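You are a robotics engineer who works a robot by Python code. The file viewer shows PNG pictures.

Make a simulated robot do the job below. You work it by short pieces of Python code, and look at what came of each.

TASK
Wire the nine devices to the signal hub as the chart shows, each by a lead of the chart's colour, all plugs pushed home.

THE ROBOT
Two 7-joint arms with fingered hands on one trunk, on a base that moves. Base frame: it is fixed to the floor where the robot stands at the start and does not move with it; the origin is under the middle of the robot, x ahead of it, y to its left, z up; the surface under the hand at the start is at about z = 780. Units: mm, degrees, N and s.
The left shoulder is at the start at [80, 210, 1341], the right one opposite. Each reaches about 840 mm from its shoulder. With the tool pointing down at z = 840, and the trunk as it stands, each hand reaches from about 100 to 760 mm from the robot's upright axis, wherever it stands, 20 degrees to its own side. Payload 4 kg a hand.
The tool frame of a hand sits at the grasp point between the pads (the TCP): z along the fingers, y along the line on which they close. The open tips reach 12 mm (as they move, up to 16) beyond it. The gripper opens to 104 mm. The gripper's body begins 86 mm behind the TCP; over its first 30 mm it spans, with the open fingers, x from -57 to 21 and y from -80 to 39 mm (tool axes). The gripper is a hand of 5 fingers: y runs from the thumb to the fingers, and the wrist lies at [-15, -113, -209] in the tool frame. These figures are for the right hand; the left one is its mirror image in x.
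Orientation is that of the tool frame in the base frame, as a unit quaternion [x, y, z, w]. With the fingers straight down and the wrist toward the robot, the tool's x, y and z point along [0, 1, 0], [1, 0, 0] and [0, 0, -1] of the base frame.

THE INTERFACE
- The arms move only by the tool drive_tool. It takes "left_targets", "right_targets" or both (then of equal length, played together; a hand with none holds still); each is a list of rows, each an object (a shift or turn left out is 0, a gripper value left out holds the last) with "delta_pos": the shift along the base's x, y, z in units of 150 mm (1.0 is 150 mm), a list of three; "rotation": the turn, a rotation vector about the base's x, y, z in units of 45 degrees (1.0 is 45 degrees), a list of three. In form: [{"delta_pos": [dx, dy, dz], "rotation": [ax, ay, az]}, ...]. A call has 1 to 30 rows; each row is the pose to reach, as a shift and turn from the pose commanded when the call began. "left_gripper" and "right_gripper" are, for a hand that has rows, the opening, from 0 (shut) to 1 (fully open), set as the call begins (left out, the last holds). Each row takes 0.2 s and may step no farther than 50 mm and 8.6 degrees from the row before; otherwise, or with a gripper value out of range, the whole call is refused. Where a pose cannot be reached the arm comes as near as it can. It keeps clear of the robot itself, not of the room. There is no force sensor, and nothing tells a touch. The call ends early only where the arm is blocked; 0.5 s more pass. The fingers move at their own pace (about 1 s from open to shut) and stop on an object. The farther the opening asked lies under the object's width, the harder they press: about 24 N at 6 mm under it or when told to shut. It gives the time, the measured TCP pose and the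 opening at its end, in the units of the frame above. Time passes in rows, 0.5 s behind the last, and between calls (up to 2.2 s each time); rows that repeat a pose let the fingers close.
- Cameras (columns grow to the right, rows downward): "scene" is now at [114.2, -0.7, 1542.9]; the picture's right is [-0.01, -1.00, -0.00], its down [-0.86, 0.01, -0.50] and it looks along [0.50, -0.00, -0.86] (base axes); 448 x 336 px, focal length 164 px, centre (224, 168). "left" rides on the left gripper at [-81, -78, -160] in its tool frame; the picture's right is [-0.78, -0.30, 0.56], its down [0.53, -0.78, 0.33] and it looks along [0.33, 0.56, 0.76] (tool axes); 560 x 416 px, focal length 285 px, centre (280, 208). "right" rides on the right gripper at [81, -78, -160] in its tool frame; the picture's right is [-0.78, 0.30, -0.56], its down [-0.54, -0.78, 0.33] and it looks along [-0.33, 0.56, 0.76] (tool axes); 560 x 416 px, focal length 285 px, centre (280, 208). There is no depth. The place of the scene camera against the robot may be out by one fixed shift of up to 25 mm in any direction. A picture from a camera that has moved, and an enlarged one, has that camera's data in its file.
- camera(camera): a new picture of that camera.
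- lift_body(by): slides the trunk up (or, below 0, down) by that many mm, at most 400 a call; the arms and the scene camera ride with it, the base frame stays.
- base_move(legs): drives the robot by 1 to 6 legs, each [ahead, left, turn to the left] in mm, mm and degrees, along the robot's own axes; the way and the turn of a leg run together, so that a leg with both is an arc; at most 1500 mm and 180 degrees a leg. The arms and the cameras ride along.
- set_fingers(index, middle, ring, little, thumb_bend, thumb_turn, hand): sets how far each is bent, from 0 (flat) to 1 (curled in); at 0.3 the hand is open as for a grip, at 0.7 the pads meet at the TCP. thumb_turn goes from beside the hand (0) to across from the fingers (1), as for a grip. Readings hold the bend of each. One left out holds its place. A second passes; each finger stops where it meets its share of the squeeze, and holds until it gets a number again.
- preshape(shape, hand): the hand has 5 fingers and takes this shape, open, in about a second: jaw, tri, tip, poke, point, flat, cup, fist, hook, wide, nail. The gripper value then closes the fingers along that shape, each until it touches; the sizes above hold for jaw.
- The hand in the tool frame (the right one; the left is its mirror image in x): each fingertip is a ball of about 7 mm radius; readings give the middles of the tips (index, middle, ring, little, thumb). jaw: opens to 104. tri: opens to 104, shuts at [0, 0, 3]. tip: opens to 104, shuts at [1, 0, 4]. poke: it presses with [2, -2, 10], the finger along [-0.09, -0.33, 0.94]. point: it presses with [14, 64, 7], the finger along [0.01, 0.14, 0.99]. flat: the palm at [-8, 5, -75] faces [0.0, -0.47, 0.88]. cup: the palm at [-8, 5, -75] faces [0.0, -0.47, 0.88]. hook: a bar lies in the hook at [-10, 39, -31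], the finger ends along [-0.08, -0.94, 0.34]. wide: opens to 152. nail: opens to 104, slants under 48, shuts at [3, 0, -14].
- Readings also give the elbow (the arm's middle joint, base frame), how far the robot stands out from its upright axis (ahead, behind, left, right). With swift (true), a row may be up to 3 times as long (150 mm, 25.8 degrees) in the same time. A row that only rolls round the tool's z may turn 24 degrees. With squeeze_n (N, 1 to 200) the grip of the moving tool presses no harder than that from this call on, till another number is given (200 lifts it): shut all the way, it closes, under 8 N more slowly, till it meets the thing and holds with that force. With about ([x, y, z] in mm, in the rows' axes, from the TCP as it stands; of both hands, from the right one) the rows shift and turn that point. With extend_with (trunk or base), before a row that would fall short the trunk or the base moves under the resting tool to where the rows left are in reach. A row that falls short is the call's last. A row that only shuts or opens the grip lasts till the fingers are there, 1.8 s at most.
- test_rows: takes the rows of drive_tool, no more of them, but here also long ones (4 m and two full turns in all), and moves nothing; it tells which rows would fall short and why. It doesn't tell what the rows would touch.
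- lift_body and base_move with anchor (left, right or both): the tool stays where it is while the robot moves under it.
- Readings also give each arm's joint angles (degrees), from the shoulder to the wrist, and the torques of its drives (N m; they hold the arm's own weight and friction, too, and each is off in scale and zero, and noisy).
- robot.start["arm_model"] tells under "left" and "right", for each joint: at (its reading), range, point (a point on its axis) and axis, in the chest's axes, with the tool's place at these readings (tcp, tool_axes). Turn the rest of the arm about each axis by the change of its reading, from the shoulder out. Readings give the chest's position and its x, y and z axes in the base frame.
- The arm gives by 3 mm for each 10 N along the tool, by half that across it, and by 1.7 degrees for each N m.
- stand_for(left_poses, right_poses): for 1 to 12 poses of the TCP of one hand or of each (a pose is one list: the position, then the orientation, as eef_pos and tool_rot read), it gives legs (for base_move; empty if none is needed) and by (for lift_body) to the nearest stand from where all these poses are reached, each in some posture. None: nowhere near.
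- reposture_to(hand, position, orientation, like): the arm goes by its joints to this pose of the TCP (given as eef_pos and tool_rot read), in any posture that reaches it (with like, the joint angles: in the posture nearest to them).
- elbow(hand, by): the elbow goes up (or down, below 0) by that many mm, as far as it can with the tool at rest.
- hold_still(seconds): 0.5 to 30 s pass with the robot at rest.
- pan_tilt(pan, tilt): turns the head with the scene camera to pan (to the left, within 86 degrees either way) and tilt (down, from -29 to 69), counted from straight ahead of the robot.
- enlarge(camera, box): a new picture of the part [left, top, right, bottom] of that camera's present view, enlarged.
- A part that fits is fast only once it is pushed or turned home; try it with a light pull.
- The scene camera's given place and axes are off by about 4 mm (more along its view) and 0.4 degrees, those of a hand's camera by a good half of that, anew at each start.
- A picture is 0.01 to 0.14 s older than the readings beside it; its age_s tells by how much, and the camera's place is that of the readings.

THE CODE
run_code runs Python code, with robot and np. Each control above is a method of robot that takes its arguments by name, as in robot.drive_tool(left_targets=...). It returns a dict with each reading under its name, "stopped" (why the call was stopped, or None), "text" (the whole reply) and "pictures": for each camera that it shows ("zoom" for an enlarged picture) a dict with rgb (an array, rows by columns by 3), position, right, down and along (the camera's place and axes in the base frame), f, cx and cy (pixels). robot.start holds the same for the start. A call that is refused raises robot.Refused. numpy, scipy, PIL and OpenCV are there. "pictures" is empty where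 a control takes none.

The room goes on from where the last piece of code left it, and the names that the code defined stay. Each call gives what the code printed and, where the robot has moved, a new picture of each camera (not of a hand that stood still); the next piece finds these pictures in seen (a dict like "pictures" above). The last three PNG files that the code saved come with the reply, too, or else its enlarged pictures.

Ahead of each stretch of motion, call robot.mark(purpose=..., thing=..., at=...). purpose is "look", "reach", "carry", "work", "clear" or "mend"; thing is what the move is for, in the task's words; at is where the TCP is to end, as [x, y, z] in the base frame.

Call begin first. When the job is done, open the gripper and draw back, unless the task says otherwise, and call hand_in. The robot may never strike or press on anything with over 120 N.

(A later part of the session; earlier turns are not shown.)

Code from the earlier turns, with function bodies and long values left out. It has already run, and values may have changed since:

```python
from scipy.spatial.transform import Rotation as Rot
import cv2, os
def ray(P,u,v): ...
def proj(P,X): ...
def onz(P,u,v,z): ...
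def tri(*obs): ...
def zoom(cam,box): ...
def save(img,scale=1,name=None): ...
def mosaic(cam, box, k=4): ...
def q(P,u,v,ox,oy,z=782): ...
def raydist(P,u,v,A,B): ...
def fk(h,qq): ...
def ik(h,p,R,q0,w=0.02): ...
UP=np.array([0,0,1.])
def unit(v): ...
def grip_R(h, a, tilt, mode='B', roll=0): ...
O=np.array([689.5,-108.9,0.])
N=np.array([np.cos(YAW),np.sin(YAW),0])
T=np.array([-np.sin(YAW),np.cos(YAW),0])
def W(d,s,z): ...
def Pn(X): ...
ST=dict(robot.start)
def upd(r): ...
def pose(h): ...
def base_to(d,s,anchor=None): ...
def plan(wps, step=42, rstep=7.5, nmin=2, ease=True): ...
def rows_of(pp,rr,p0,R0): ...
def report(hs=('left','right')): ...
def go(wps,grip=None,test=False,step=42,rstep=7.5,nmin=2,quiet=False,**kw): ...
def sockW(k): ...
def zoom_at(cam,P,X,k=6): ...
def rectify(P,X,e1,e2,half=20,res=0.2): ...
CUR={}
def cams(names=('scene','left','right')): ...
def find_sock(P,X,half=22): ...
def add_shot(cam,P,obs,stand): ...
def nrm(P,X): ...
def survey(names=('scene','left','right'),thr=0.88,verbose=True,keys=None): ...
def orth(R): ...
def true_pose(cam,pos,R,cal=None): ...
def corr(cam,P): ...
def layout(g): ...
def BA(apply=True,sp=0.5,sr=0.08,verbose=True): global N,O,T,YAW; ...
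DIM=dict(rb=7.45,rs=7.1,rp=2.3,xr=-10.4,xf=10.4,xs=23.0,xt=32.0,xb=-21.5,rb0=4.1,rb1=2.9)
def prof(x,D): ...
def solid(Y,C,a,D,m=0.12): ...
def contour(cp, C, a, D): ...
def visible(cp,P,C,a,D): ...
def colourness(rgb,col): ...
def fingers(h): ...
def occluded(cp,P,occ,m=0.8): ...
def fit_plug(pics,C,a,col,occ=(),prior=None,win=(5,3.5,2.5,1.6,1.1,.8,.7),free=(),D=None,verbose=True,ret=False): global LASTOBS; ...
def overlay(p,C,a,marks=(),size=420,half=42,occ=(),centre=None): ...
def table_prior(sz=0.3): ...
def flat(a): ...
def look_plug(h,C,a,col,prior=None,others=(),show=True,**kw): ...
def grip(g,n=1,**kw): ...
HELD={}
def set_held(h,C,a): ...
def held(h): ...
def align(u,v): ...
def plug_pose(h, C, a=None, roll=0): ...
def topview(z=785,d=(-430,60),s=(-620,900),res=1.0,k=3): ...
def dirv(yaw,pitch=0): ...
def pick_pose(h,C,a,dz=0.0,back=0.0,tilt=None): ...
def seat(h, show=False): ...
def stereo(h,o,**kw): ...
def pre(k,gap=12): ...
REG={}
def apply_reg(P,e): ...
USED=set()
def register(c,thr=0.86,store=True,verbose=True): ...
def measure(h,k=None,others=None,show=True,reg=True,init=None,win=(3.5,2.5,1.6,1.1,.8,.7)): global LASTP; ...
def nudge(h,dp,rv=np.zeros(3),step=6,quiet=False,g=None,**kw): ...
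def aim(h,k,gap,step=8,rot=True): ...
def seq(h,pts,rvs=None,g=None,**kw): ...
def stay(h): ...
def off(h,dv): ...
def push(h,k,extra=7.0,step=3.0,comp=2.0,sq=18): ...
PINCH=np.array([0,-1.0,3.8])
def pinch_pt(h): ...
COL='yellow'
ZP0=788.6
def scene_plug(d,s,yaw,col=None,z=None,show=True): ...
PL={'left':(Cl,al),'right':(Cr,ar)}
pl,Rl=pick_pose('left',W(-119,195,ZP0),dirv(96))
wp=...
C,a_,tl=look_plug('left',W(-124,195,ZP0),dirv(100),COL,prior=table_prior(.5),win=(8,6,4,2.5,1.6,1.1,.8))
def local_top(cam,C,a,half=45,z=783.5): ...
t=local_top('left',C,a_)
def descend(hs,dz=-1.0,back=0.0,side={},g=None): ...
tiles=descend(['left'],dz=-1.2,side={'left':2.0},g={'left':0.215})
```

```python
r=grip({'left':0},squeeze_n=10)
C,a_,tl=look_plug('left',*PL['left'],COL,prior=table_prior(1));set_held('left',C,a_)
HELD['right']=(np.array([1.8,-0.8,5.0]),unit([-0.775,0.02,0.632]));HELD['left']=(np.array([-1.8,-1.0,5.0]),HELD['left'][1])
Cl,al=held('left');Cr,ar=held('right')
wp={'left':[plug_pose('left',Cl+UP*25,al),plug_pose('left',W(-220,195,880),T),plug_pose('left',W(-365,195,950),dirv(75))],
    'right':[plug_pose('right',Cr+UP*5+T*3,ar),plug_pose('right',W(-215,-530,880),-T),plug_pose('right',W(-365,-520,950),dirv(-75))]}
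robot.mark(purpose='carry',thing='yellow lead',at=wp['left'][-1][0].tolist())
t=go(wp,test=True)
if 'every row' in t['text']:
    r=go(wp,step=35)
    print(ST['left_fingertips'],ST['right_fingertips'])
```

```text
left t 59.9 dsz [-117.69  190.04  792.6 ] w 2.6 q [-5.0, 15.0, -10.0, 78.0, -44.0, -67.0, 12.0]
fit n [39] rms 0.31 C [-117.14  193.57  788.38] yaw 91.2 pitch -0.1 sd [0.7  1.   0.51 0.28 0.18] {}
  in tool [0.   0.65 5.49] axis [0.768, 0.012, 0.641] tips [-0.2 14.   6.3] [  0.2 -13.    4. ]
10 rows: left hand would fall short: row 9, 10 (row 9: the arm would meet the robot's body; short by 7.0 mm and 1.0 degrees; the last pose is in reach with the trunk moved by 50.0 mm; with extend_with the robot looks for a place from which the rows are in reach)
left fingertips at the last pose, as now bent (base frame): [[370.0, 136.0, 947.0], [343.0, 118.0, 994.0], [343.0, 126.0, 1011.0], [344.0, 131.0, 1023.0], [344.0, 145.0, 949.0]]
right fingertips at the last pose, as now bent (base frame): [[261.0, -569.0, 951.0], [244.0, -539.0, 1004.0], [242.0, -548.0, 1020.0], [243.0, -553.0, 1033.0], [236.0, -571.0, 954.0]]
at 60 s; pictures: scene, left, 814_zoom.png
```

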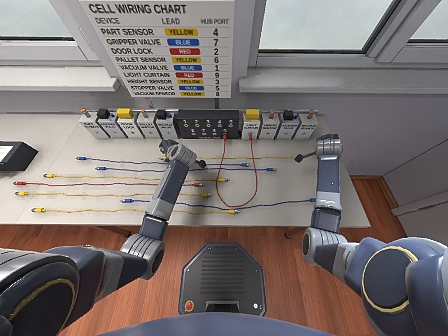

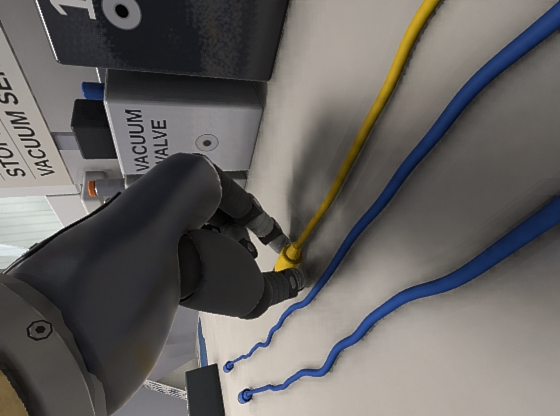

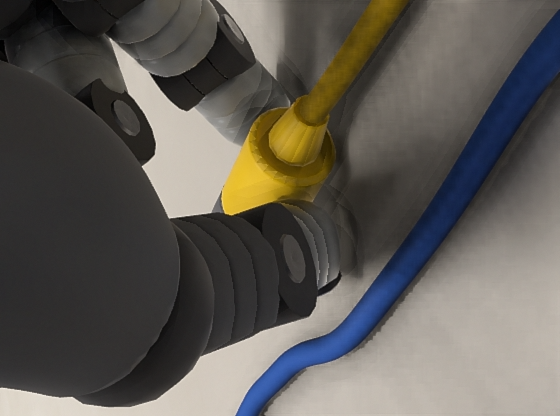

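```python
wp={'left':[plug_pose('left',Cl+UP*25,al),plug_pose('left',W(-220,205,880),dirv(80)),plug_pose('left',W(-345,225,960),dirv(50,10))],
    'right':[plug_pose('right',Cr+UP*5+T*3,ar),plug_pose('right',W(-215,-520,880),dirv(-80)),plug_pose('right',W(-355,-475,960),dirv(-50,10))]}
t=go(wp,test=True)
if 'every row' in t['text']:
    r=go(wp,step=35)
    print(ST['left_fingertips'],ST['right_fingertips'])
```

```text
10 rows: left hand would fall short: row 9, 10 (row 9: the arm would meet the robot's body; short by 18.0 mm and 4.0 degrees; the last pose is in reach with the trunk moved by 50.0 mm; with extend_with the robot looks for a place from which the rows are in reach)
left fingertips at the last pose, as now bent (base frame): [[391.0, 157.0, 958.0], [353.0, 147.0, 999.0], [354.0, 152.0, 1017.0], [355.0, 154.0, 1030.0], [371.0, 176.0, 959.0]]
right fingertips at the last pose, as now bent (base frame): [[276.0, -521.0, 961.0], [244.0, -493.0, 1008.0], [244.0, -500.0, 1026.0], [246.0, -503.0, 1039.0], [254.0, -533.0, 963.0]]
at 60 s; pictures: scene
```

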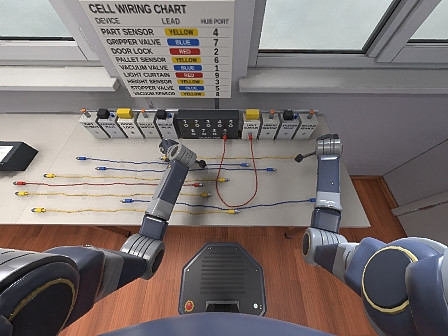

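```python
for dd,zz,yw in((-350,940,65),(-340,920,65),(-325,930,75)):
    wp={'left':[plug_pose('left',Cl+UP*25,al),plug_pose('left',W(-220,235,875),dirv(82)),plug_pose('left',W(dd,290,zz),dirv(yw))],
    'right':[plug_pose('right',Cr+UP*5+T*3,ar),plug_pose('right',W(-215,-490,875),dirv(-82)),plug_pose('right',W(dd-10,-425,zz),dirv(-yw))]}
    t=go(wp,test=True)
    if 'every row' in t['text']:
        r=go(wp,step=35)
        print(ST['left_fingertips'],ST['right_fingertips']);break
```

```text
10 rows: right hand would fall short: row 10 (row 10: the arm would meet the robot's body; short by 3.0 mm and 0.0 degrees; the last pose is in reach with the trunk moved by 50.0 mm; with extend_with the robot looks for a place from which the rows are in reach)
left fingertips at the last pose, as now bent (base frame): [[398.0, 225.0, 937.0], [368.0, 212.0, 984.0], [369.0, 220.0, 1001.0], [371.0, 225.0, 1013.0], [374.0, 239.0, 939.0]]
right fingertips at the last pose, as now bent (base frame): [[280.0, -474.0, 941.0], [258.0, -447.0, 994.0], [257.0, -456.0, 1010.0], [259.0, -462.0, 1023.0], [256.0, -480.0, 944.0]]
10 rows: every row is in reach
left fingertips at the last pose, as now bent (base frame): [[407.0, 224.0, 917.0], [378.0, 211.0, 964.0], [379.0, 218.0, 981.0], [381.0, 223.0, 993.0], [384.0, 237.0, 919.0]]
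right fingertips at the last pose, as now bent (base frame): [[290.0, -475.0, 921.0], [268.0, -449.0, 974.0], [267.0, -458.0, 990.0], [269.0, -463.0, 1003.0], [266.0, -481.0, 924.0]]
left t 63.8 dsz [-341.37  290.83  919.6 ] w 6.5 q [8.0, -31.0, 26.0, 139.0, 23.0, -58.0, -65.0]
right t 63.8 dsz [-353.57 -424.05  925.9 ] w 7.8 q [63.0, -30.0, -9.0, 141.0, 28.0, -71.0, -93.0]
  err left [-1.53  2.9  -5.39] [-0.25  0.37 -0.28]
  err right [-3.59 -0.99  0.89] [ 0.02  0.07 -0.1 ]
[[-0.2, 11.1, 5.5], [7.9, -3.1, -56.7], [24.7, -4.5, -63.4], [36.6, -6.2, -69.7], [-0.5, -12.0, 3.0]] [[0.7, 10.1, 5.3], [-8.0, -3.5, -56.4], [-25.6, -5.0, -64.0], [-35.3, -6.2, -69.7], [0.3, -13.9, 3.7]]
at 64 s; pictures: scene, right, left
```

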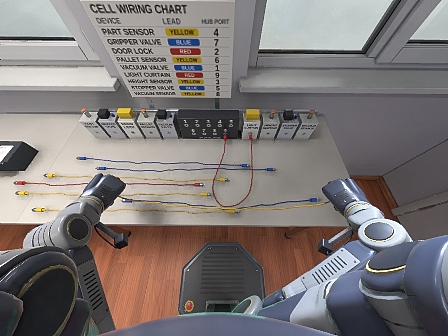

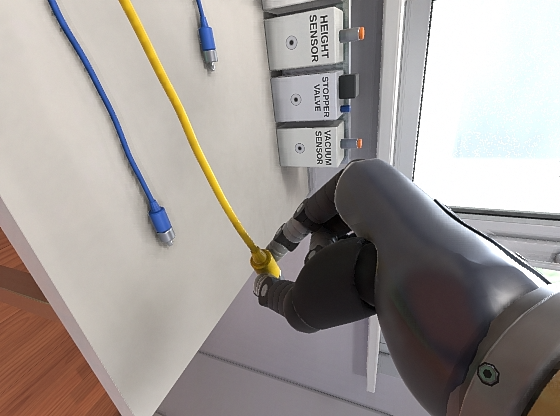

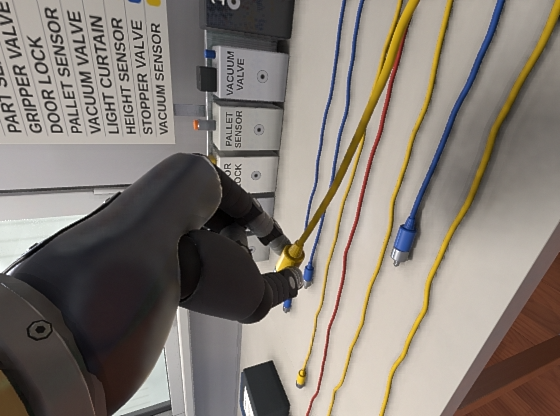

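```python
save(mosaic('scene',[150,125,330,235],6))
```

```text
at 64 s; pictures: v050.png
```

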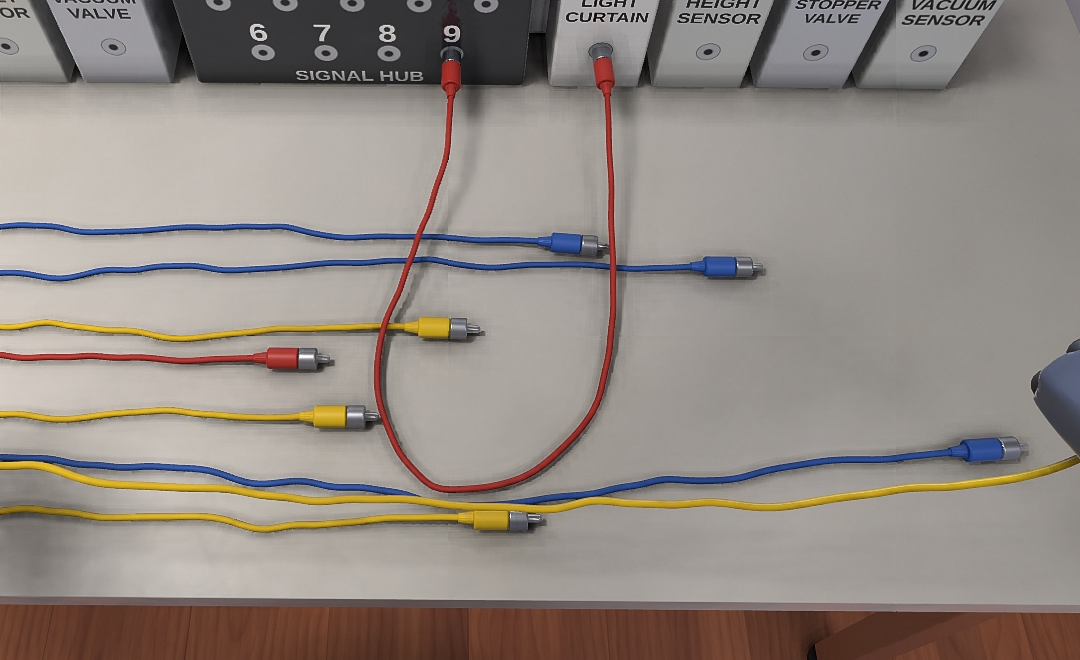

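```python
wp={'left':[plug_pose('left',W(-290,130,1010),dirv(25,15)),plug_pose('left',W(-215,0,990),dirv(0,18)),plug_pose('left',W(-105,-22,880),dirv(0,6)),plug_pose('left',pre(8,14))],
    'right':[plug_pose('right',W(-295,-440,1010),dirv(-25,15)),plug_pose('right',W(-215,-447,990),dirv(0,18)),plug_pose('right',W(-105,-447,885),dirv(0,6)),plug_pose('right',pre('vs',14))]}
robot.mark(purpose='carry',thing='yellow lead',at=wp['left'][-1][0].tolist())
t=go(wp,test=True)
if 'every row' in t['text']:
    r=go(wp,step=40)
    W7=(5,3.5,2.5,1.6,1.1,.8,.7)
    C,a_=measure('left',8,win=W7);C,a_=measure('right','vs',reg=False,win=W7)
    save(topview())
```

```text
17 rows: left hand would fall short: row 2, 3, 4, 5, 6, 7, 8, 9, 10, 11 (row 2: the arm would meet the robot's body; short by 14.0 mm and 3.0 degrees; another posture of the arm reaches the last pose; with extend_with the robot looks for a place from which the rows are in reach)
left fingertips at the last pose, as now bent (base frame): [[639.0, -141.0, 825.0], [608.0, -122.0, 877.0], [616.0, -121.0, 893.0], [622.0, -121.0, 905.0], [641.0, -117.0, 826.0]]
right fingertips at the last pose, as now bent (base frame): [[582.0, -534.0, 827.0], [548.0, -542.0, 880.0], [556.0, -545.0, 897.0], [561.0, -547.0, 907.0], [577.0, -558.0, 829.0]]
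at 64 s; pictures: scene
```

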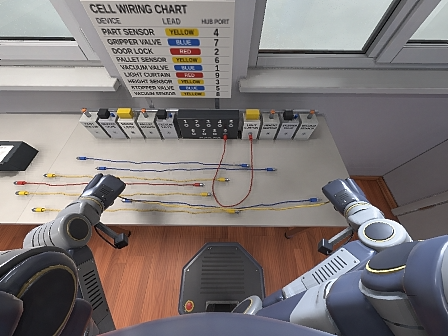

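```python
for d1,z1,d2 in((-255,1000,-190),(-230,990,-170),(-210,985,-150)):
    wp={'left':[plug_pose('left',W(d1,255,z1),dirv(45,10)),plug_pose('left',W(d2,40,1010),dirv(5,15)),plug_pose('left',W(-95,-20,885),dirv(0,6)),plug_pose('left',pre(8,14))],
    'right':[plug_pose('right',W(d1,-435,z1),dirv(-45,10)),plug_pose('right',W(d2,-447,1010),dirv(-5,15)),plug_pose('right',W(-95,-447,890),dirv(0,6)),plug_pose('right',pre('vs',14))]}
    t=go(wp,test=True)
    if 'every row' in t['text']:
        r=go(wp,step=40)
        W7=(5,3.5,2.5,1.6,1.1,.8,.7)
        C,a_=measure('left',8,win=W7);C,a_=measure('right','vs',reg=False,win=W7)
        save(topview());break
```

```text
17 rows: every row is in reach
left fingertips at the last pose, as now bent (base frame): [[639.0, -141.0, 825.0], [608.0, -122.0, 877.0], [616.0, -121.0, 893.0], [622.0, -121.0, 905.0], [641.0, -117.0, 826.0]]
right fingertips at the last pose, as now bent (base frame): [[582.0, -534.0, 827.0], [548.0, -542.0, 880.0], [556.0, -545.0, 897.0], [561.0, -547.0, 907.0], [577.0, -558.0, 829.0]]
left t 68.6 dsz [-49.96 -26.62 828.3 ] w 4.8 q [-16.0, 26.0, 11.0, 72.0, 34.0, -61.0, -106.0]
right t 68.6 dsz [ -47.31 -446.25  831.9 ] w 7.4 q [43.0, 44.0, -19.0, 47.0, 65.0, -80.0, -137.0]
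  err left [-2.15 -0.6   2.  ] [ 0.08 -0.26 -0.19]
  err right [0.44 0.47 0.57] [ 0.1   0.03 -0.17]
 reg left [3, 7, 'hs', 'sv', 'vs'] [ 1.19 -0.9   0.4   0.04 -0.08  0.04] rms 0.76
 reg right [2, 3, 4, 5, 'hs'] [ 0.15 -0.59  0.11  0.08 -0.04  0.05] rms 0.45
fit n [34, 55] rms 0.37 C [-45.36 -27.82 823.99] yaw -0.2 pitch 3.8 sd [0.07 0.09 0.07 0.18 0.1 ] {}
  in tool [0.74 1.24 6.25] [0.806, 0.012, 0.592] w 4.8
  TIP - socket (d,s,z) [-13.43  -2.91   4.78]  body [-45.36  -2.82   2.68]
fit n [34, 63] rms 0.39 C [ -44.97 -447.29  824.59] yaw -2.9 pitch 4.0 sd [0.07 0.09 0.06 0.18 0.09] {}
  in tool [ 2.78 -0.99  7.16] [-0.817, -0.027, 0.576] w 7.4
  TIP - socket (d,s,z) [-13.08  -1.33   0.49]  body [-44.97   0.27  -1.73]
at 69 s; pictures: scene, right, left, v051.png, v052.png, v053.png
```

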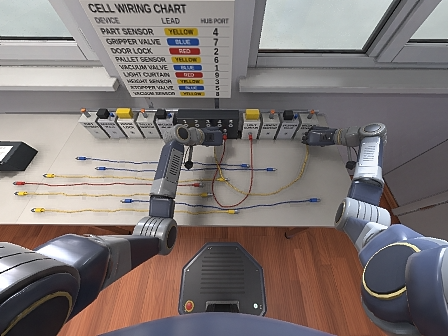

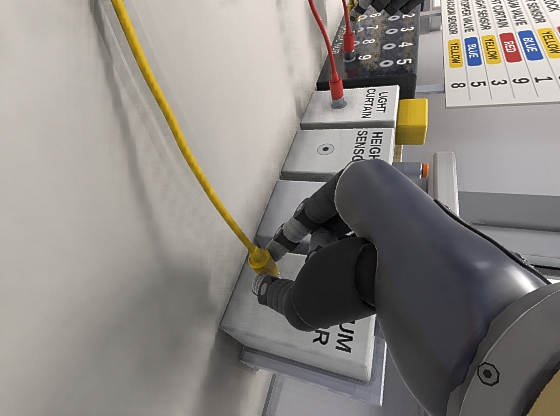

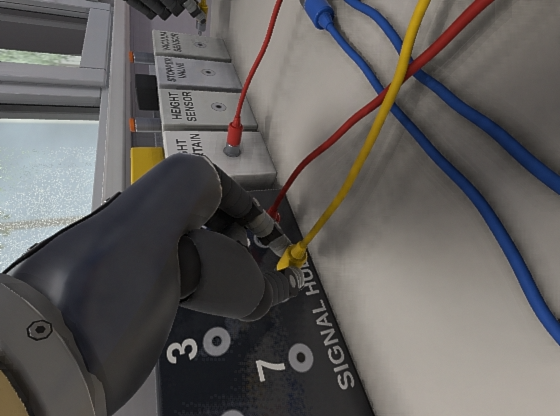

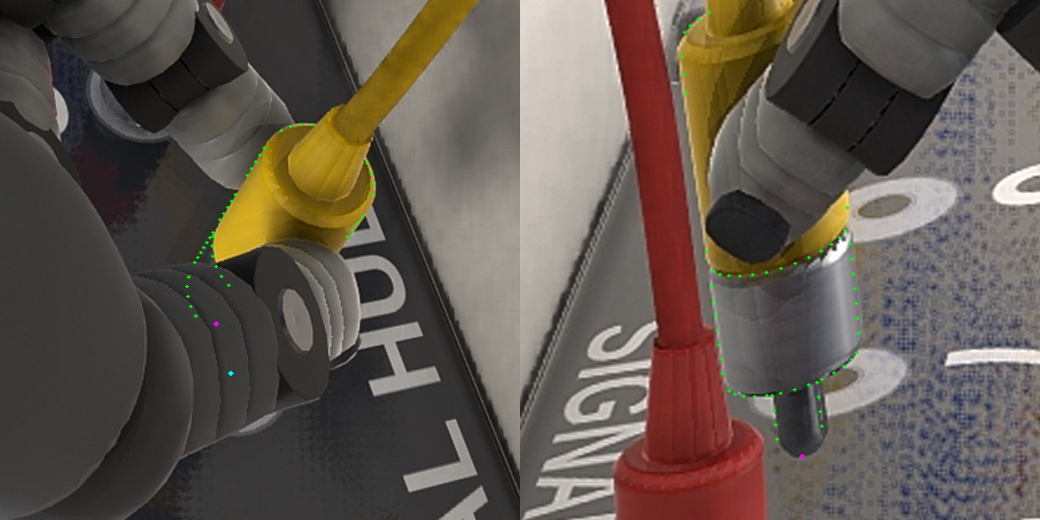

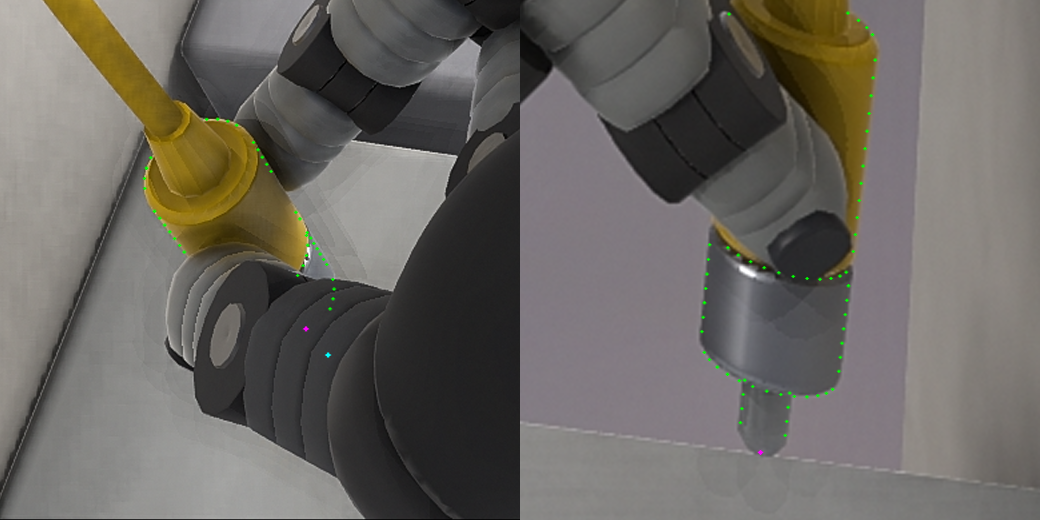

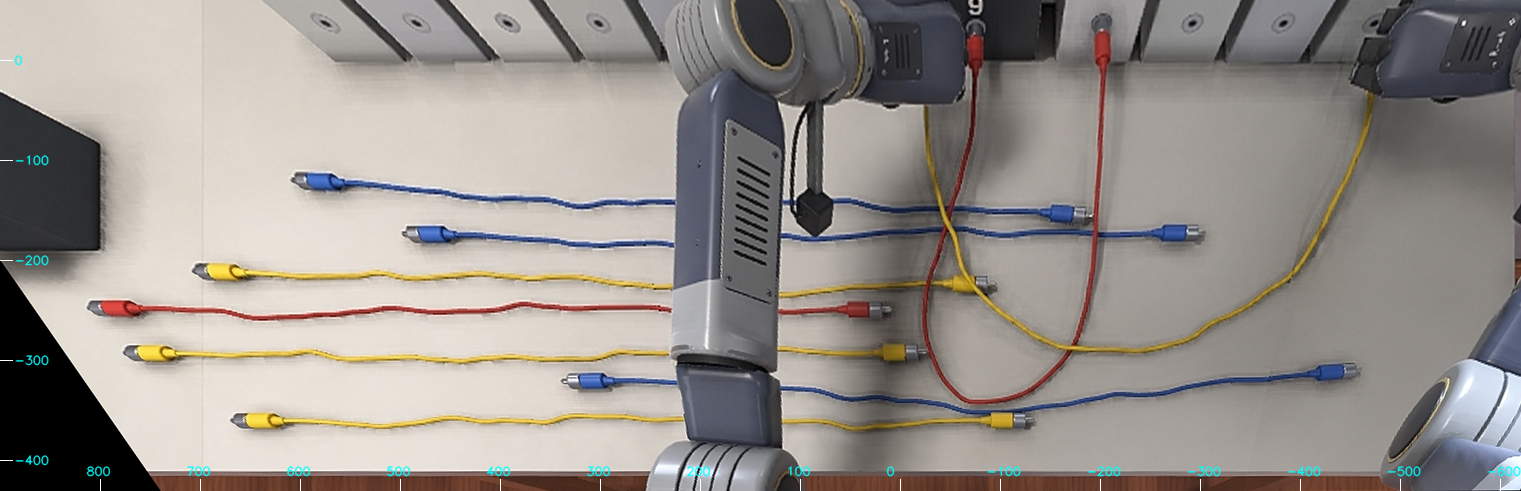

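```python
def seq2(D,g=None,**kw):
    # D: {hand:(pts,rvs)}; shorter lists repeat their last row
    n=max(len(v[0]) for v in D.values());P0={h:pose(h)[0] for h in D}
    for h,(pts,rvs) in D.items():
        kw[h+'_targets']=[{'delta_pos':(np.array(pts[min(i,len(pts)-1)])/150).tolist(),'rotation':([0,0,0] if rvs is None else (np.degrees(rvs[min(i,len(pts)-1)])/45).tolist())} for i in range(n)]
        if g is not None and (not isinstance(g,dict) or h in g): kw[h+'_gripper']=g[h] if isinstance(g,dict) else g
    r=upd(robot.drive_tool(**kw))
    for h in D: print(h,'t',ST['t'],'asked',Pn(O+D[h][0][-1]),'moved',Pn(O+pose(h)[0]-P0[h]),'tq',ST[h+'_joint torques'],ST[h+'_fingertips'][0],ST[h+'_fingertips'][4])
    return r
def aim_rows(h,k,gap,n=2):
    C,a=held(h);p,R=pose(h);Q=align(a,N);tip=C+a*DIM['xt'];dp=sockW(k)-N*gap+Q@(p-tip)-p;rv=Rot.from_matrix(Q).as_rotvec()
    n=max(n,int(np.ceil(np.degrees(np.linalg.norm(rv))/6)))
    return [dp*(i+1)/n for i in range(n)],[rv*(i+1)/n for i in range(n)]
TG={'left':8,'right':'vs'}
robot.mark(purpose='work',thing='yellow lead plugs into hub port 8 and vacuum sensor',at=(sockW(8)-N*24+UP*4).tolist())
r=seq2({h:aim_rows(h,k,3.0) for h,k in TG.items()})
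def measure2(TG,init={},win=(3.5,2.5,1.6,1.1,.8,.7)):
    for c in('left','right'): register(c)
    for h,k in TG.items(): measure(h,k,reg=False,init=init.get(h),win=win)
measure2(TG)
```

```text
left t 69.5 asked [10.65  2.8  -2.39] moved [10.34  1.85 -1.7 ] tq [-0.68, 8.76, -0.68, 9.03, 0.4, 0.39, 0.3] [-1.1, 12.0, 4.9] [-0.5, -12.0, 3.0]
right t 69.5 asked [10.43 -0.38  1.88] moved [11.56 -0.9   1.6 ] tq [0.89, 19.99, 2.07, 6.04, 0.84, -0.04, 0.09] [0.8, 9.7, 4.0] [0.9, -14.2, 2.7]
 reg left [3, 7, 'hs', 'sv'] [ 0.52 -0.18  0.23 -0.05 -0.03  0.1 ] rms 0.43
 reg right [3, 4, 5, 'hs'] [-0.05  0.12 -0.19 -0.01  0.03 -0.01] rms 0.22
fit n [34, 46] rms 0.51 C [-36.02 -24.44 820.92] yaw 1.5 pitch 1.3 sd [0.08 0.1  0.08 0.19 0.11] {}
  in tool [-0.47 -0.23  6.71] [0.818, -0.007, 0.576] w 4.8
  TIP - socket (d,s,z) [-4.04  1.41  0.33]  body [-36.02   0.56  -0.39]
fit n [36, 57] rms 0.39 C [ -34.18 -448.48  827.95] yaw 1.1 pitch 0.4 sd [0.07 0.08 0.06 0.17 0.09] {}
  in tool [ 1.95 -1.4   5.4 ] [-0.821, -0.015, 0.571] w 7.4
  TIP - socket (d,s,z) [-2.19 -0.3   1.84]  body [-34.18  -0.92   1.63]
at 70 s; pictures: scene, right, left, v054.png, v055.png
```

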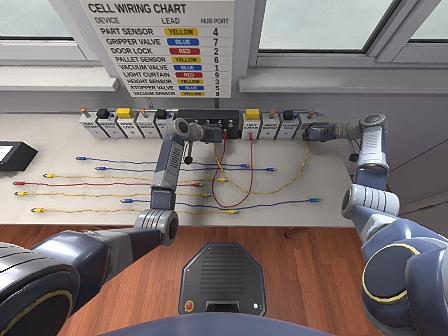

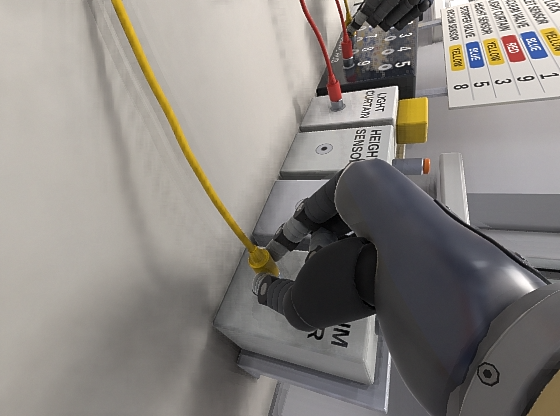

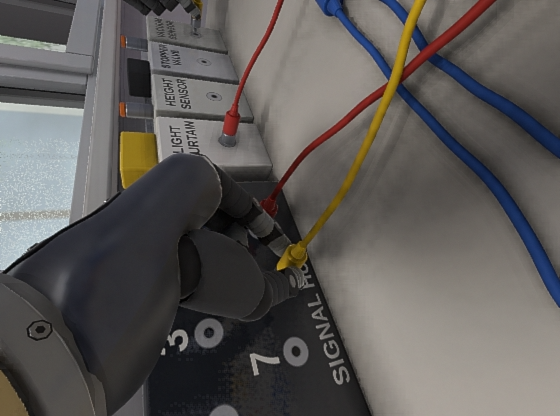

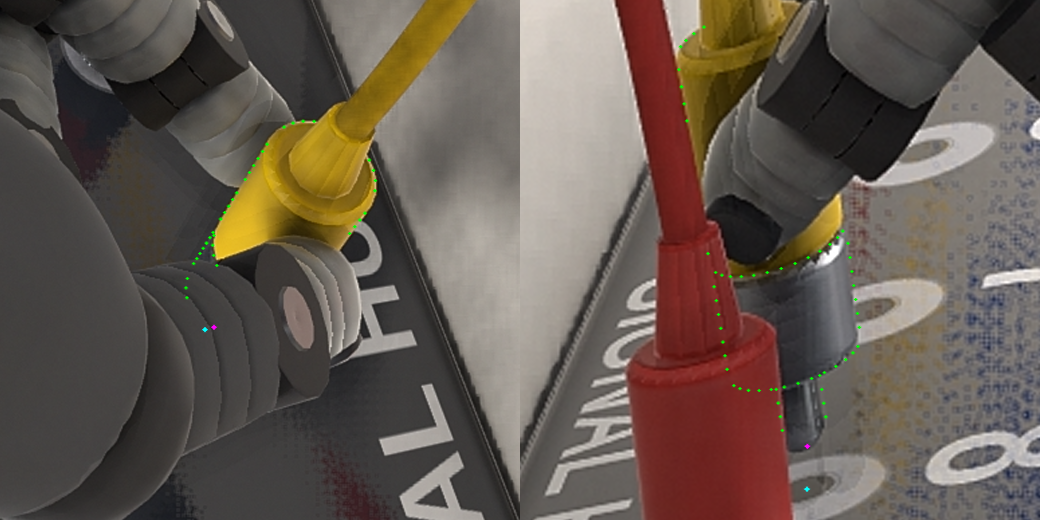

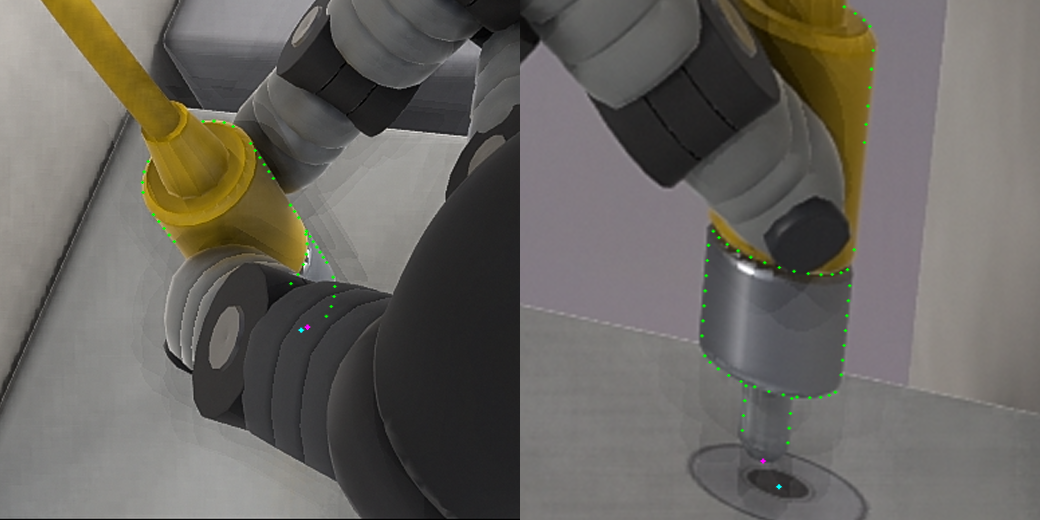

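```python
def push_rows(h,k,extra=5.0,step=3.0,comp=1.0,rot=False,dz=-0.7,gain=1.0):
    C,a=held(h);p,R=pose(h);Q=align(a,N) if rot else np.eye(3);rv=Rot.from_matrix(Q).as_rotvec();tip=C+a*DIM['xt']
    e=sockW(k)+Q@(p-tip)-p;gap=e@N;lat=(e-N*gap)*gain;depth=gap+(DIM['xt']-DIM['xs'])+extra
    out=T*(1 if h=='left' else -1)*comp+UP*dz
    n=int(np.ceil(depth/step));xs=depth*np.arange(1,n+1)/n
    pts=[lat]+[lat+N*x+out*np.clip((x-gap-4)/(depth-gap-4),0,1) for x in xs]
    return pts,[rv]*len(pts)
r=seq2({'left':push_rows('left',8,gain=.7),'right':push_rows('right','vs')},g=0,squeeze_n=12)
USED|={8,'vs'}
measure2(TG,init={h:(sockW(k)-N*25,N) for h,k in TG.items()},win=W7)
```

```text
left t 71.7 asked [18.54  0.01 -0.93] moved [12.06 -2.24 -0.5 ] tq [1.93, 12.55, 0.74, 10.25, -0.04, 3.26, -0.26] [-1.7, 11.1, 4.2] [-4.1, -10.6, 2.9]
right t 71.7 asked [16.69 -0.7  -2.54] moved [11.18  0.26 -0.9 ] tq [-1.6, 25.55, 3.35, 8.75, 1.77, 1.92, -0.56] [2.2, 9.2, 4.3] [2.0, -13.1, 3.0]
 reg left [3, 7, 'hs', 'sv'] [ 0.55  0.21  0.66 -0.03 -0.06  0.03] rms 0.48
 reg right [5, 'hs'] [-0.32  0.35 -0.28  0.05  0.06 -0.02] rms 0.47
fit n [36, 17] rms 0.56 C [-35.73 -22.97 823.53] yaw 0.3 pitch -2.5 sd [0.17 0.16 0.16 0.23 0.14] {}
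  in tool [-8.09 -4.13 -2.64] [0.786, 0.008, 0.618] w 5.8
  TIP - socket (d,s,z) [-3.76  2.18  0.85]  body [-35.73   2.03   2.22]
fit n [37, 47] rms 0.51 C [ -26.31 -448.38  824.78] yaw 2.9 pitch 2.7 sd [0.09 0.09 0.06 0.18 0.1 ] {}
  in tool [ 5.94 -1.48  5.38] [-0.847, 0.018, 0.532] w 8.6
  TIP - socket (d,s,z) [ 5.61  0.81 -0.02]  body [-26.31  -0.82  -1.54]
at 72 s; pictures: scene, right, left, v056.png, v057.png
```

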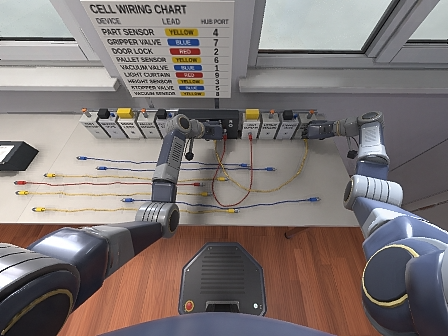

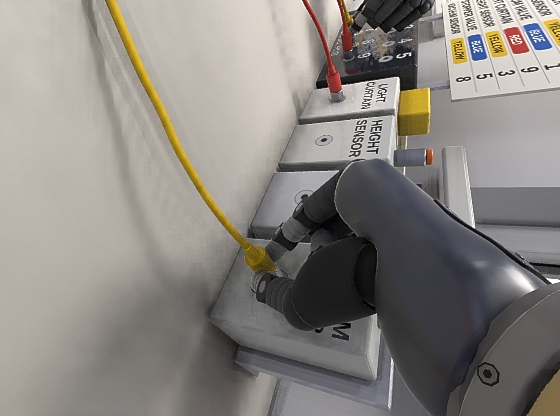

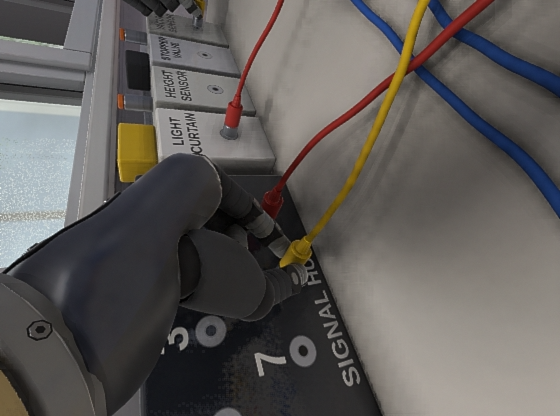

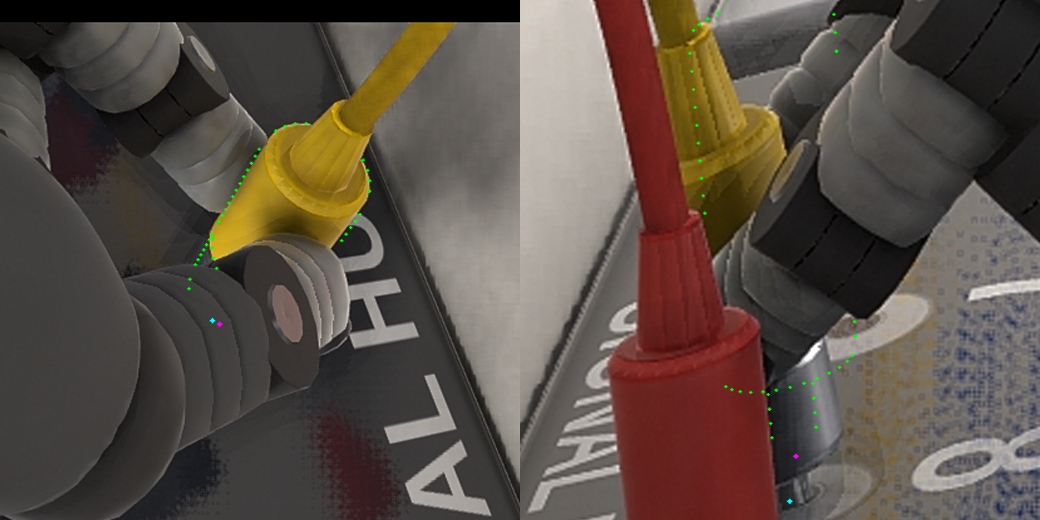

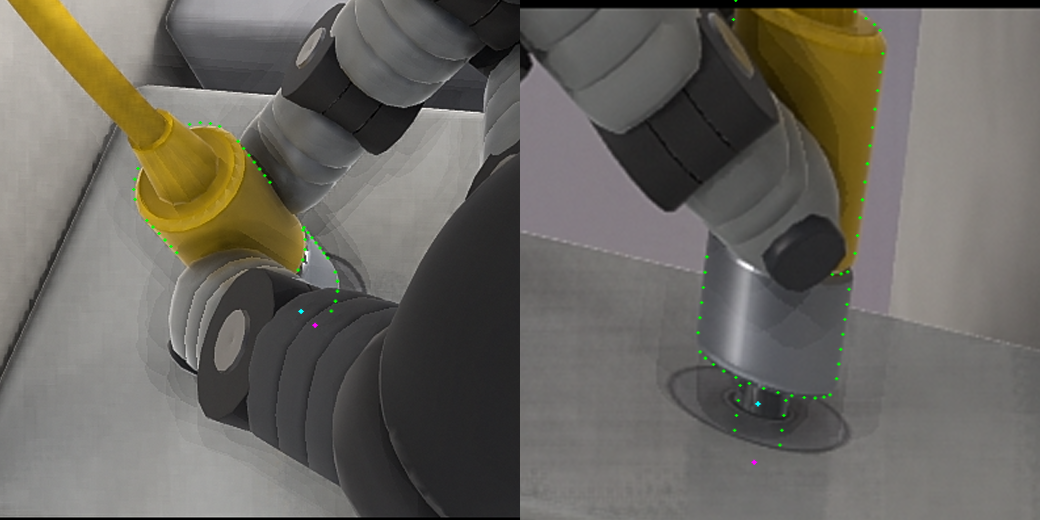

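```python
REGT={}
_register=register
def register(c,**kw):
    _register(c,**kw);REGT[c]=(ST['t'],corr(c,CUR[c])['position'].copy())
def tpose(h):
    p,R=pose(h)
    if h in REGT and REGT[h][0]==ST['t']:
        e=REG[h];cp=REGT[h][1];Q=Rot.from_rotvec(np.radians(e[3:])).as_matrix();return cp+e[:3]+Q@(p-cp),Q@R
    return p,R
def set_held(h,C,a): p,R=tpose(h);HELD[h]=(R.T@(C-p),R.T@a)
def held(h): p,R=tpose(h);return p+R@HELD[h][0],R@HELD[h][1]
def pinch_pt(h): p,R=tpose(h);return p+R@PINCH
def D3(d,s,z): return N*d+T*s+UP*z
def other_plugs(skip=None):
    out=[]
    for k in USED:
        if k==skip: continue
        for x in np.arange(4,36,4): out.append((sockW(k)-N*x,7.6))
        for x in np.arange(36,48,3): out.append((sockW(k)-N*x,4.2))
        for x in np.arange(48,80,2): out.append((sockW(k)-N*x-UP*((x-45)**2/300),3.2))
    return out
def measure(h,k=None,others=None,show=True,reg=True,init=None,win=(3.5,2.5,1.6,1.1,.8,.7),prior=None):
    others=others or [('left' if h=='right' else 'right')]
    cs=[h]+list(others)
    if reg:
        for c in cs: register(c)
    C,a=init or held(h);occ=fingers(h)+other_plugs(k)
    ps=[apply_reg(corr(c,zoom_at(c,CUR[c],C+a*12,4 if c==h else (5 if np.linalg.norm(C-CUR[c]['position'])<380 else 6))),REG[c]) for c in cs];ps=[p for p in ps if p is not None]
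    C,a=fit_plug(ps,C,a,COL,occ=occ,win=win,prior=prior);set_held(h,C,a)
    tip=C+a*DIM['xt'];print('  in tool',HELD[h][0],np.round(HELD[h][1],3).tolist())
    if k is not None: print('  ',h,k,'TIP',Pn(tip)-Pn(sockW(k)),' body',Pn(C)-Pn(sockW(k)),' pinch',Pn(pinch_pt(h))-Pn(sockW(k)))
    tl=[overlay(p,C,a,marks=[sockW(k)] if k is not None else [],occ=occ,size=400,half=36,centre=C+a*8) for p in ps]
    global TILES;TILES=tl
    if show: save(np.hstack(tl))
    return C,a
def in_socket(k):
    def f(C,a):
        t=((sockW(k)+N*3-C)@N)/(a@N);e=C+a*t-sockW(k);return [e@T/0.4,e@UP/0.4]
    return f
def measure2(TG,init={},win=(3.5,2.5,1.6,1.1,.8,.7),sock=False,others=None):
    for c in ['left','right']+(others or []): register(c,verbose=False)
    tl=[]
    for h,k in TG.items():
        measure(h,k,reg=False,init=init.get(h),win=win,show=False,prior=in_socket(k) if sock else None,others=[('left' if h=='right' else 'right')]+(others or []));tl+=TILES
    save(np.hstack(tl))
def ramp(dv,fr): return [dv*f for f in fr],None
dl=D3(-27.5,-1.3,-4.2);dr=D3(-29.5,1.2,-4.6)
r=seq2({'left':([D3(-5,0,0),dl*.6,dl],None),'right':([D3(-5,0,0),dr*.6,dr],None)},g=0.22,squeeze_n=10)
def half_in(k): return (sockW(k)-N*27-UP*2,dirv(0,3.5))
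measure2(TG,init={h:half_in(k) for h,k in TG.items()},sock=True)
```

```text
left t 72.8 asked [-27.5  -1.3  -4.2] moved [-19.47   1.03  -5.2 ] tq [-0.27, 8.9, -0.27, 8.12, 0.46, 0.29, 0.16] [-0.1, 19.7, 4.0] [-1.1, -18.3, 3.5]
right t 72.8 asked [-29.5   1.2  -4.6] moved [-25.37  -0.06  -6.8 ] tq [-0.1, 20.93, 2.37, 5.94, 0.92, 0.04, 0.0] [0.4, 19.0, 3.3] [0.9, -20.0, 3.1]
fit n [31, 31] rms 0.49 C [-27.38 -25.94 819.06] yaw 1.2 pitch 3.6 sd [0.12 0.1  0.08 0.18 0.13] {}
  in tool [14.33  0.86 13.03] [0.841, -0.002, 0.54]
   left 8 TIP [ 4.55 -0.29 -0.24]  body [-27.38  -0.94  -2.26]  pinch [-44.42   0.61  -3.29]
fit n [28, 65] rms 0.35 C [ -26.19 -447.97  824.16] yaw 0.4 pitch 3.7 sd [0.07 0.08 0.05 0.16 0.09] {}
  in tool [-19.2   -1.92  14.93] [-0.853, -0.024, 0.521]
   right vs TIP [ 5.74 -0.17 -0.08]  body [-26.19  -0.41  -2.16]  pinch [-48.31  -0.17  -4.09]
at 73 s; pictures: scene, right, left, v058.png
```

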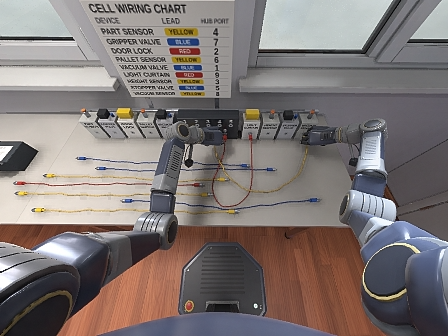

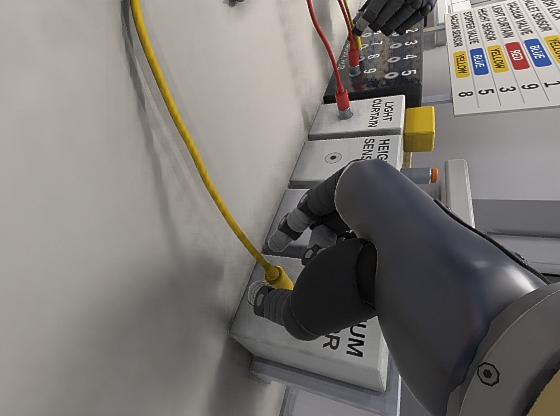

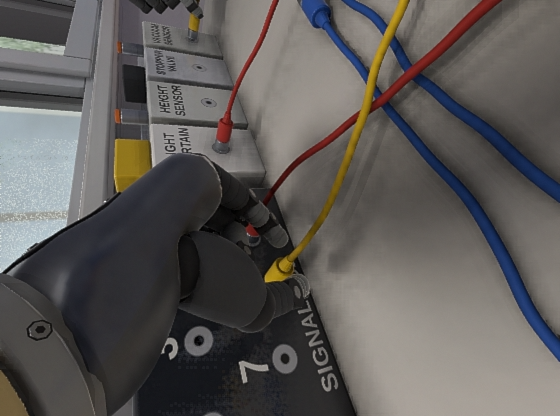

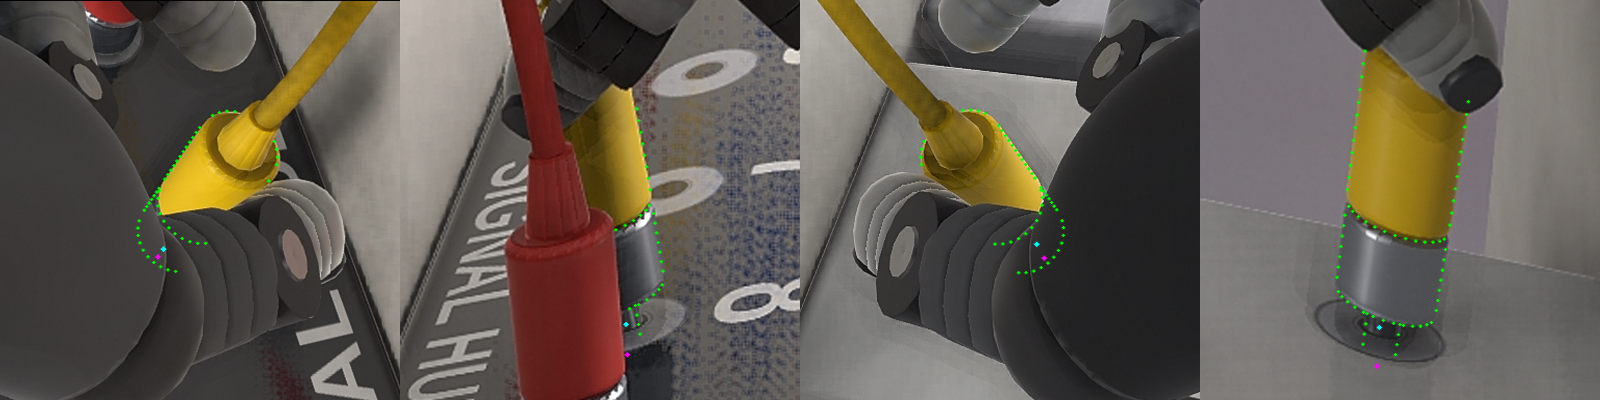

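```python
def inward(h): return T*(-1 if h=='left' else 1)
def tipmid(h): F=np.array(ST[h+'_fingertips']);return (F[0]+F[4])/2
def boot_close(TG):
    D={};REL={}
    for h,k in TG.items():
        C,a=held(h);tg=C-a*19-UP*0.3;dv=tg-pinch_pt(h);D[h]=([dv,dv,dv],None);REL[h]=tg-sockW(k)
    seq2(D,g=0,squeeze_n=10);return REL
def boot_press(TG,REL,dend=-33.0,inw=2.0):
    D={}
    for h,k in TG.items():
        e=N*dend+inward(h)*inw+UP*0.3-REL[h];ax=e@N;zz=e@UP;lat=e@T;l0=-(REL[h]@T)
        fr=[.2,.45,.65,.85,1]
        D[h]=([N*ax*f+UP*zz*min(1,.4+f)+T*(l0+(lat-l0)*f) for f in fr],None)
    seq2(D)
REL=boot_close(TG)
boot_press(TG,REL)
def seated(k): return (sockW(k)-N*23,N)
measure2(TG,init={h:seated(k) for h,k in TG.items()},sock=True)
```

```text
left t 73.8 asked [-1.92 -1.93 -0.46] moved [-0.85 -2.45 -1.9 ] tq [-0.75, 8.62, -0.62, 8.67, 0.4, 0.51, 0.22] [-1.2, 7.2, 4.6] [0.3, -10.2, 2.6]
right t 73.8 asked [ 3.16 -0.37  0.4 ] moved [ 5.14 -0.55  1.7 ] tq [0.24, 20.15, 2.09, 5.6, 1.01, -0.01, 0.07] [1.6, 5.8, 3.7] [0.0, -11.9, 3.2]
left t 75.2 asked [13.33 -0.68  4.05] moved [ 4.49 -1.65  5.3 ] tq [1.22, 13.97, 0.8, 10.59, 0.01, 3.73, -0.33] [-3.2, 7.1, 5.6] [-4.5, -8.7, 3.4]
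right t 75.2 asked [12.15  2.55  3.99] moved [5.41 1.72 3.4 ] tq [-1.35, 26.2, 3.71, 8.35, 1.86, 1.96, -0.64] [1.6, 5.8, 3.7] [3.2, -12.7, 3.6]
fit n [3, 34] rms 0.37 C [-26.62 -27.62 820.18] yaw 5.0 pitch 1.7 sd [0.15 0.19 0.08 0.23 0.14] {}
  in tool [10.42 -2.7  13.6 ] [0.826, -0.075, 0.558]
   left 8 TIP [ 5.25  0.15 -0.16]  body [-26.62  -2.62  -1.13]  pinch [-40.78  -4.49   0.73]
fit n [11, 58] rms 0.33 C [ -22.42 -447.72  825.67] yaw 0.1 pitch 1.2 sd [0.08 0.13 0.05 0.23 0.12] {}
  in tool [-11.08  -3.06  13.98] [-0.835, -0.032, 0.549]
   right vs TIP [ 9.57 -0.11  0.05]  body [-22.42  -0.16  -0.65]  pinch [-37.38   1.39   1.45]
at 75 s; pictures: scene, right, left, v059.png
```

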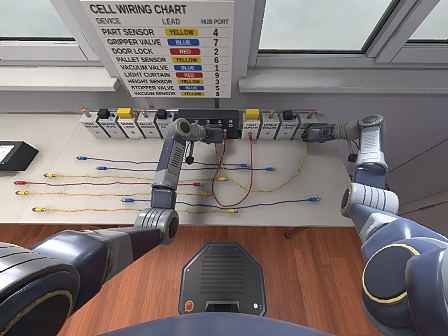

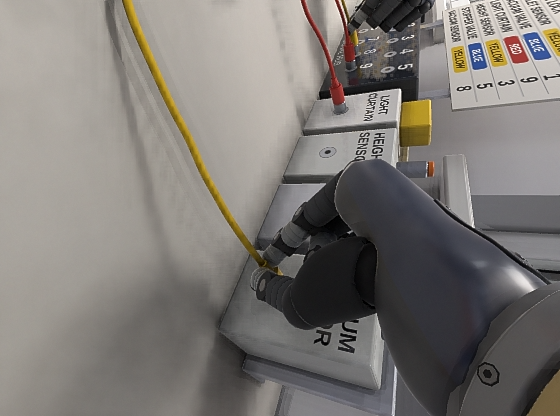

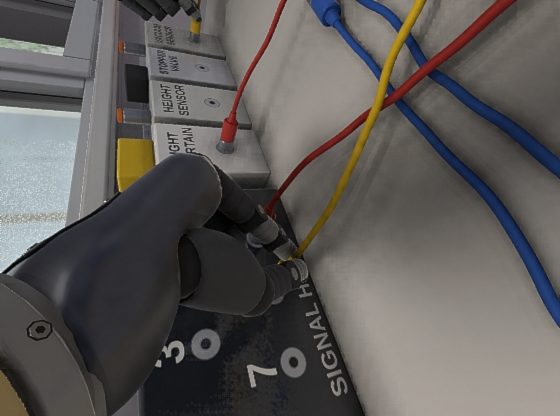

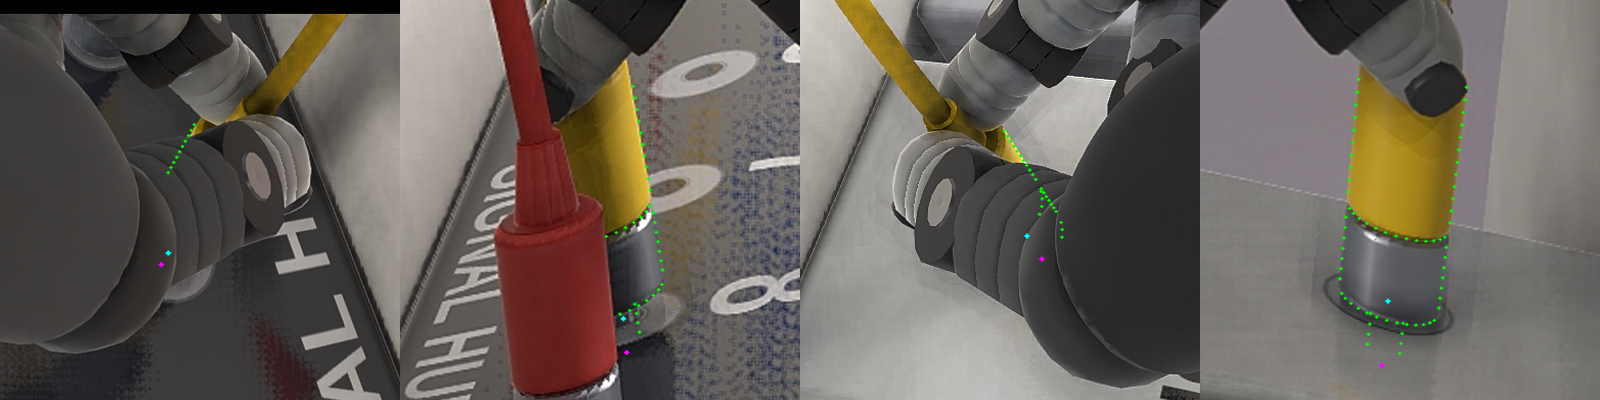

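```python
r=seq2({'left':([T*2,T*3.8+N*1,T*4+N*2.5],None)})
measure2({'left':8},init={'left':(sockW(8)-N*24,N)},sock=True,win=W7)
```

```text
left t 76.3 asked [2.5 4.  0. ] moved [3.76 2.58 0.  ] tq [1.24, 13.25, 0.85, 10.4, 0.07, 3.41, -0.2] [-3.2, 7.1, 5.6] [-4.5, -8.7, 3.4]
fit n [4, 33] rms 0.39 C [-22.92 -25.48 820.28] yaw 1.0 pitch 1.2 sd [0.14 0.18 0.08 0.26 0.16] {}
  in tool [10.77 -1.69 13.91] [0.822, -0.006, 0.569]
   left 8 TIP [ 9.07  0.08 -0.38]  body [-22.92  -0.48  -1.03]  pinch [-37.56  -1.34   0.85]
at 76 s; pictures: scene, left, v060.png
```

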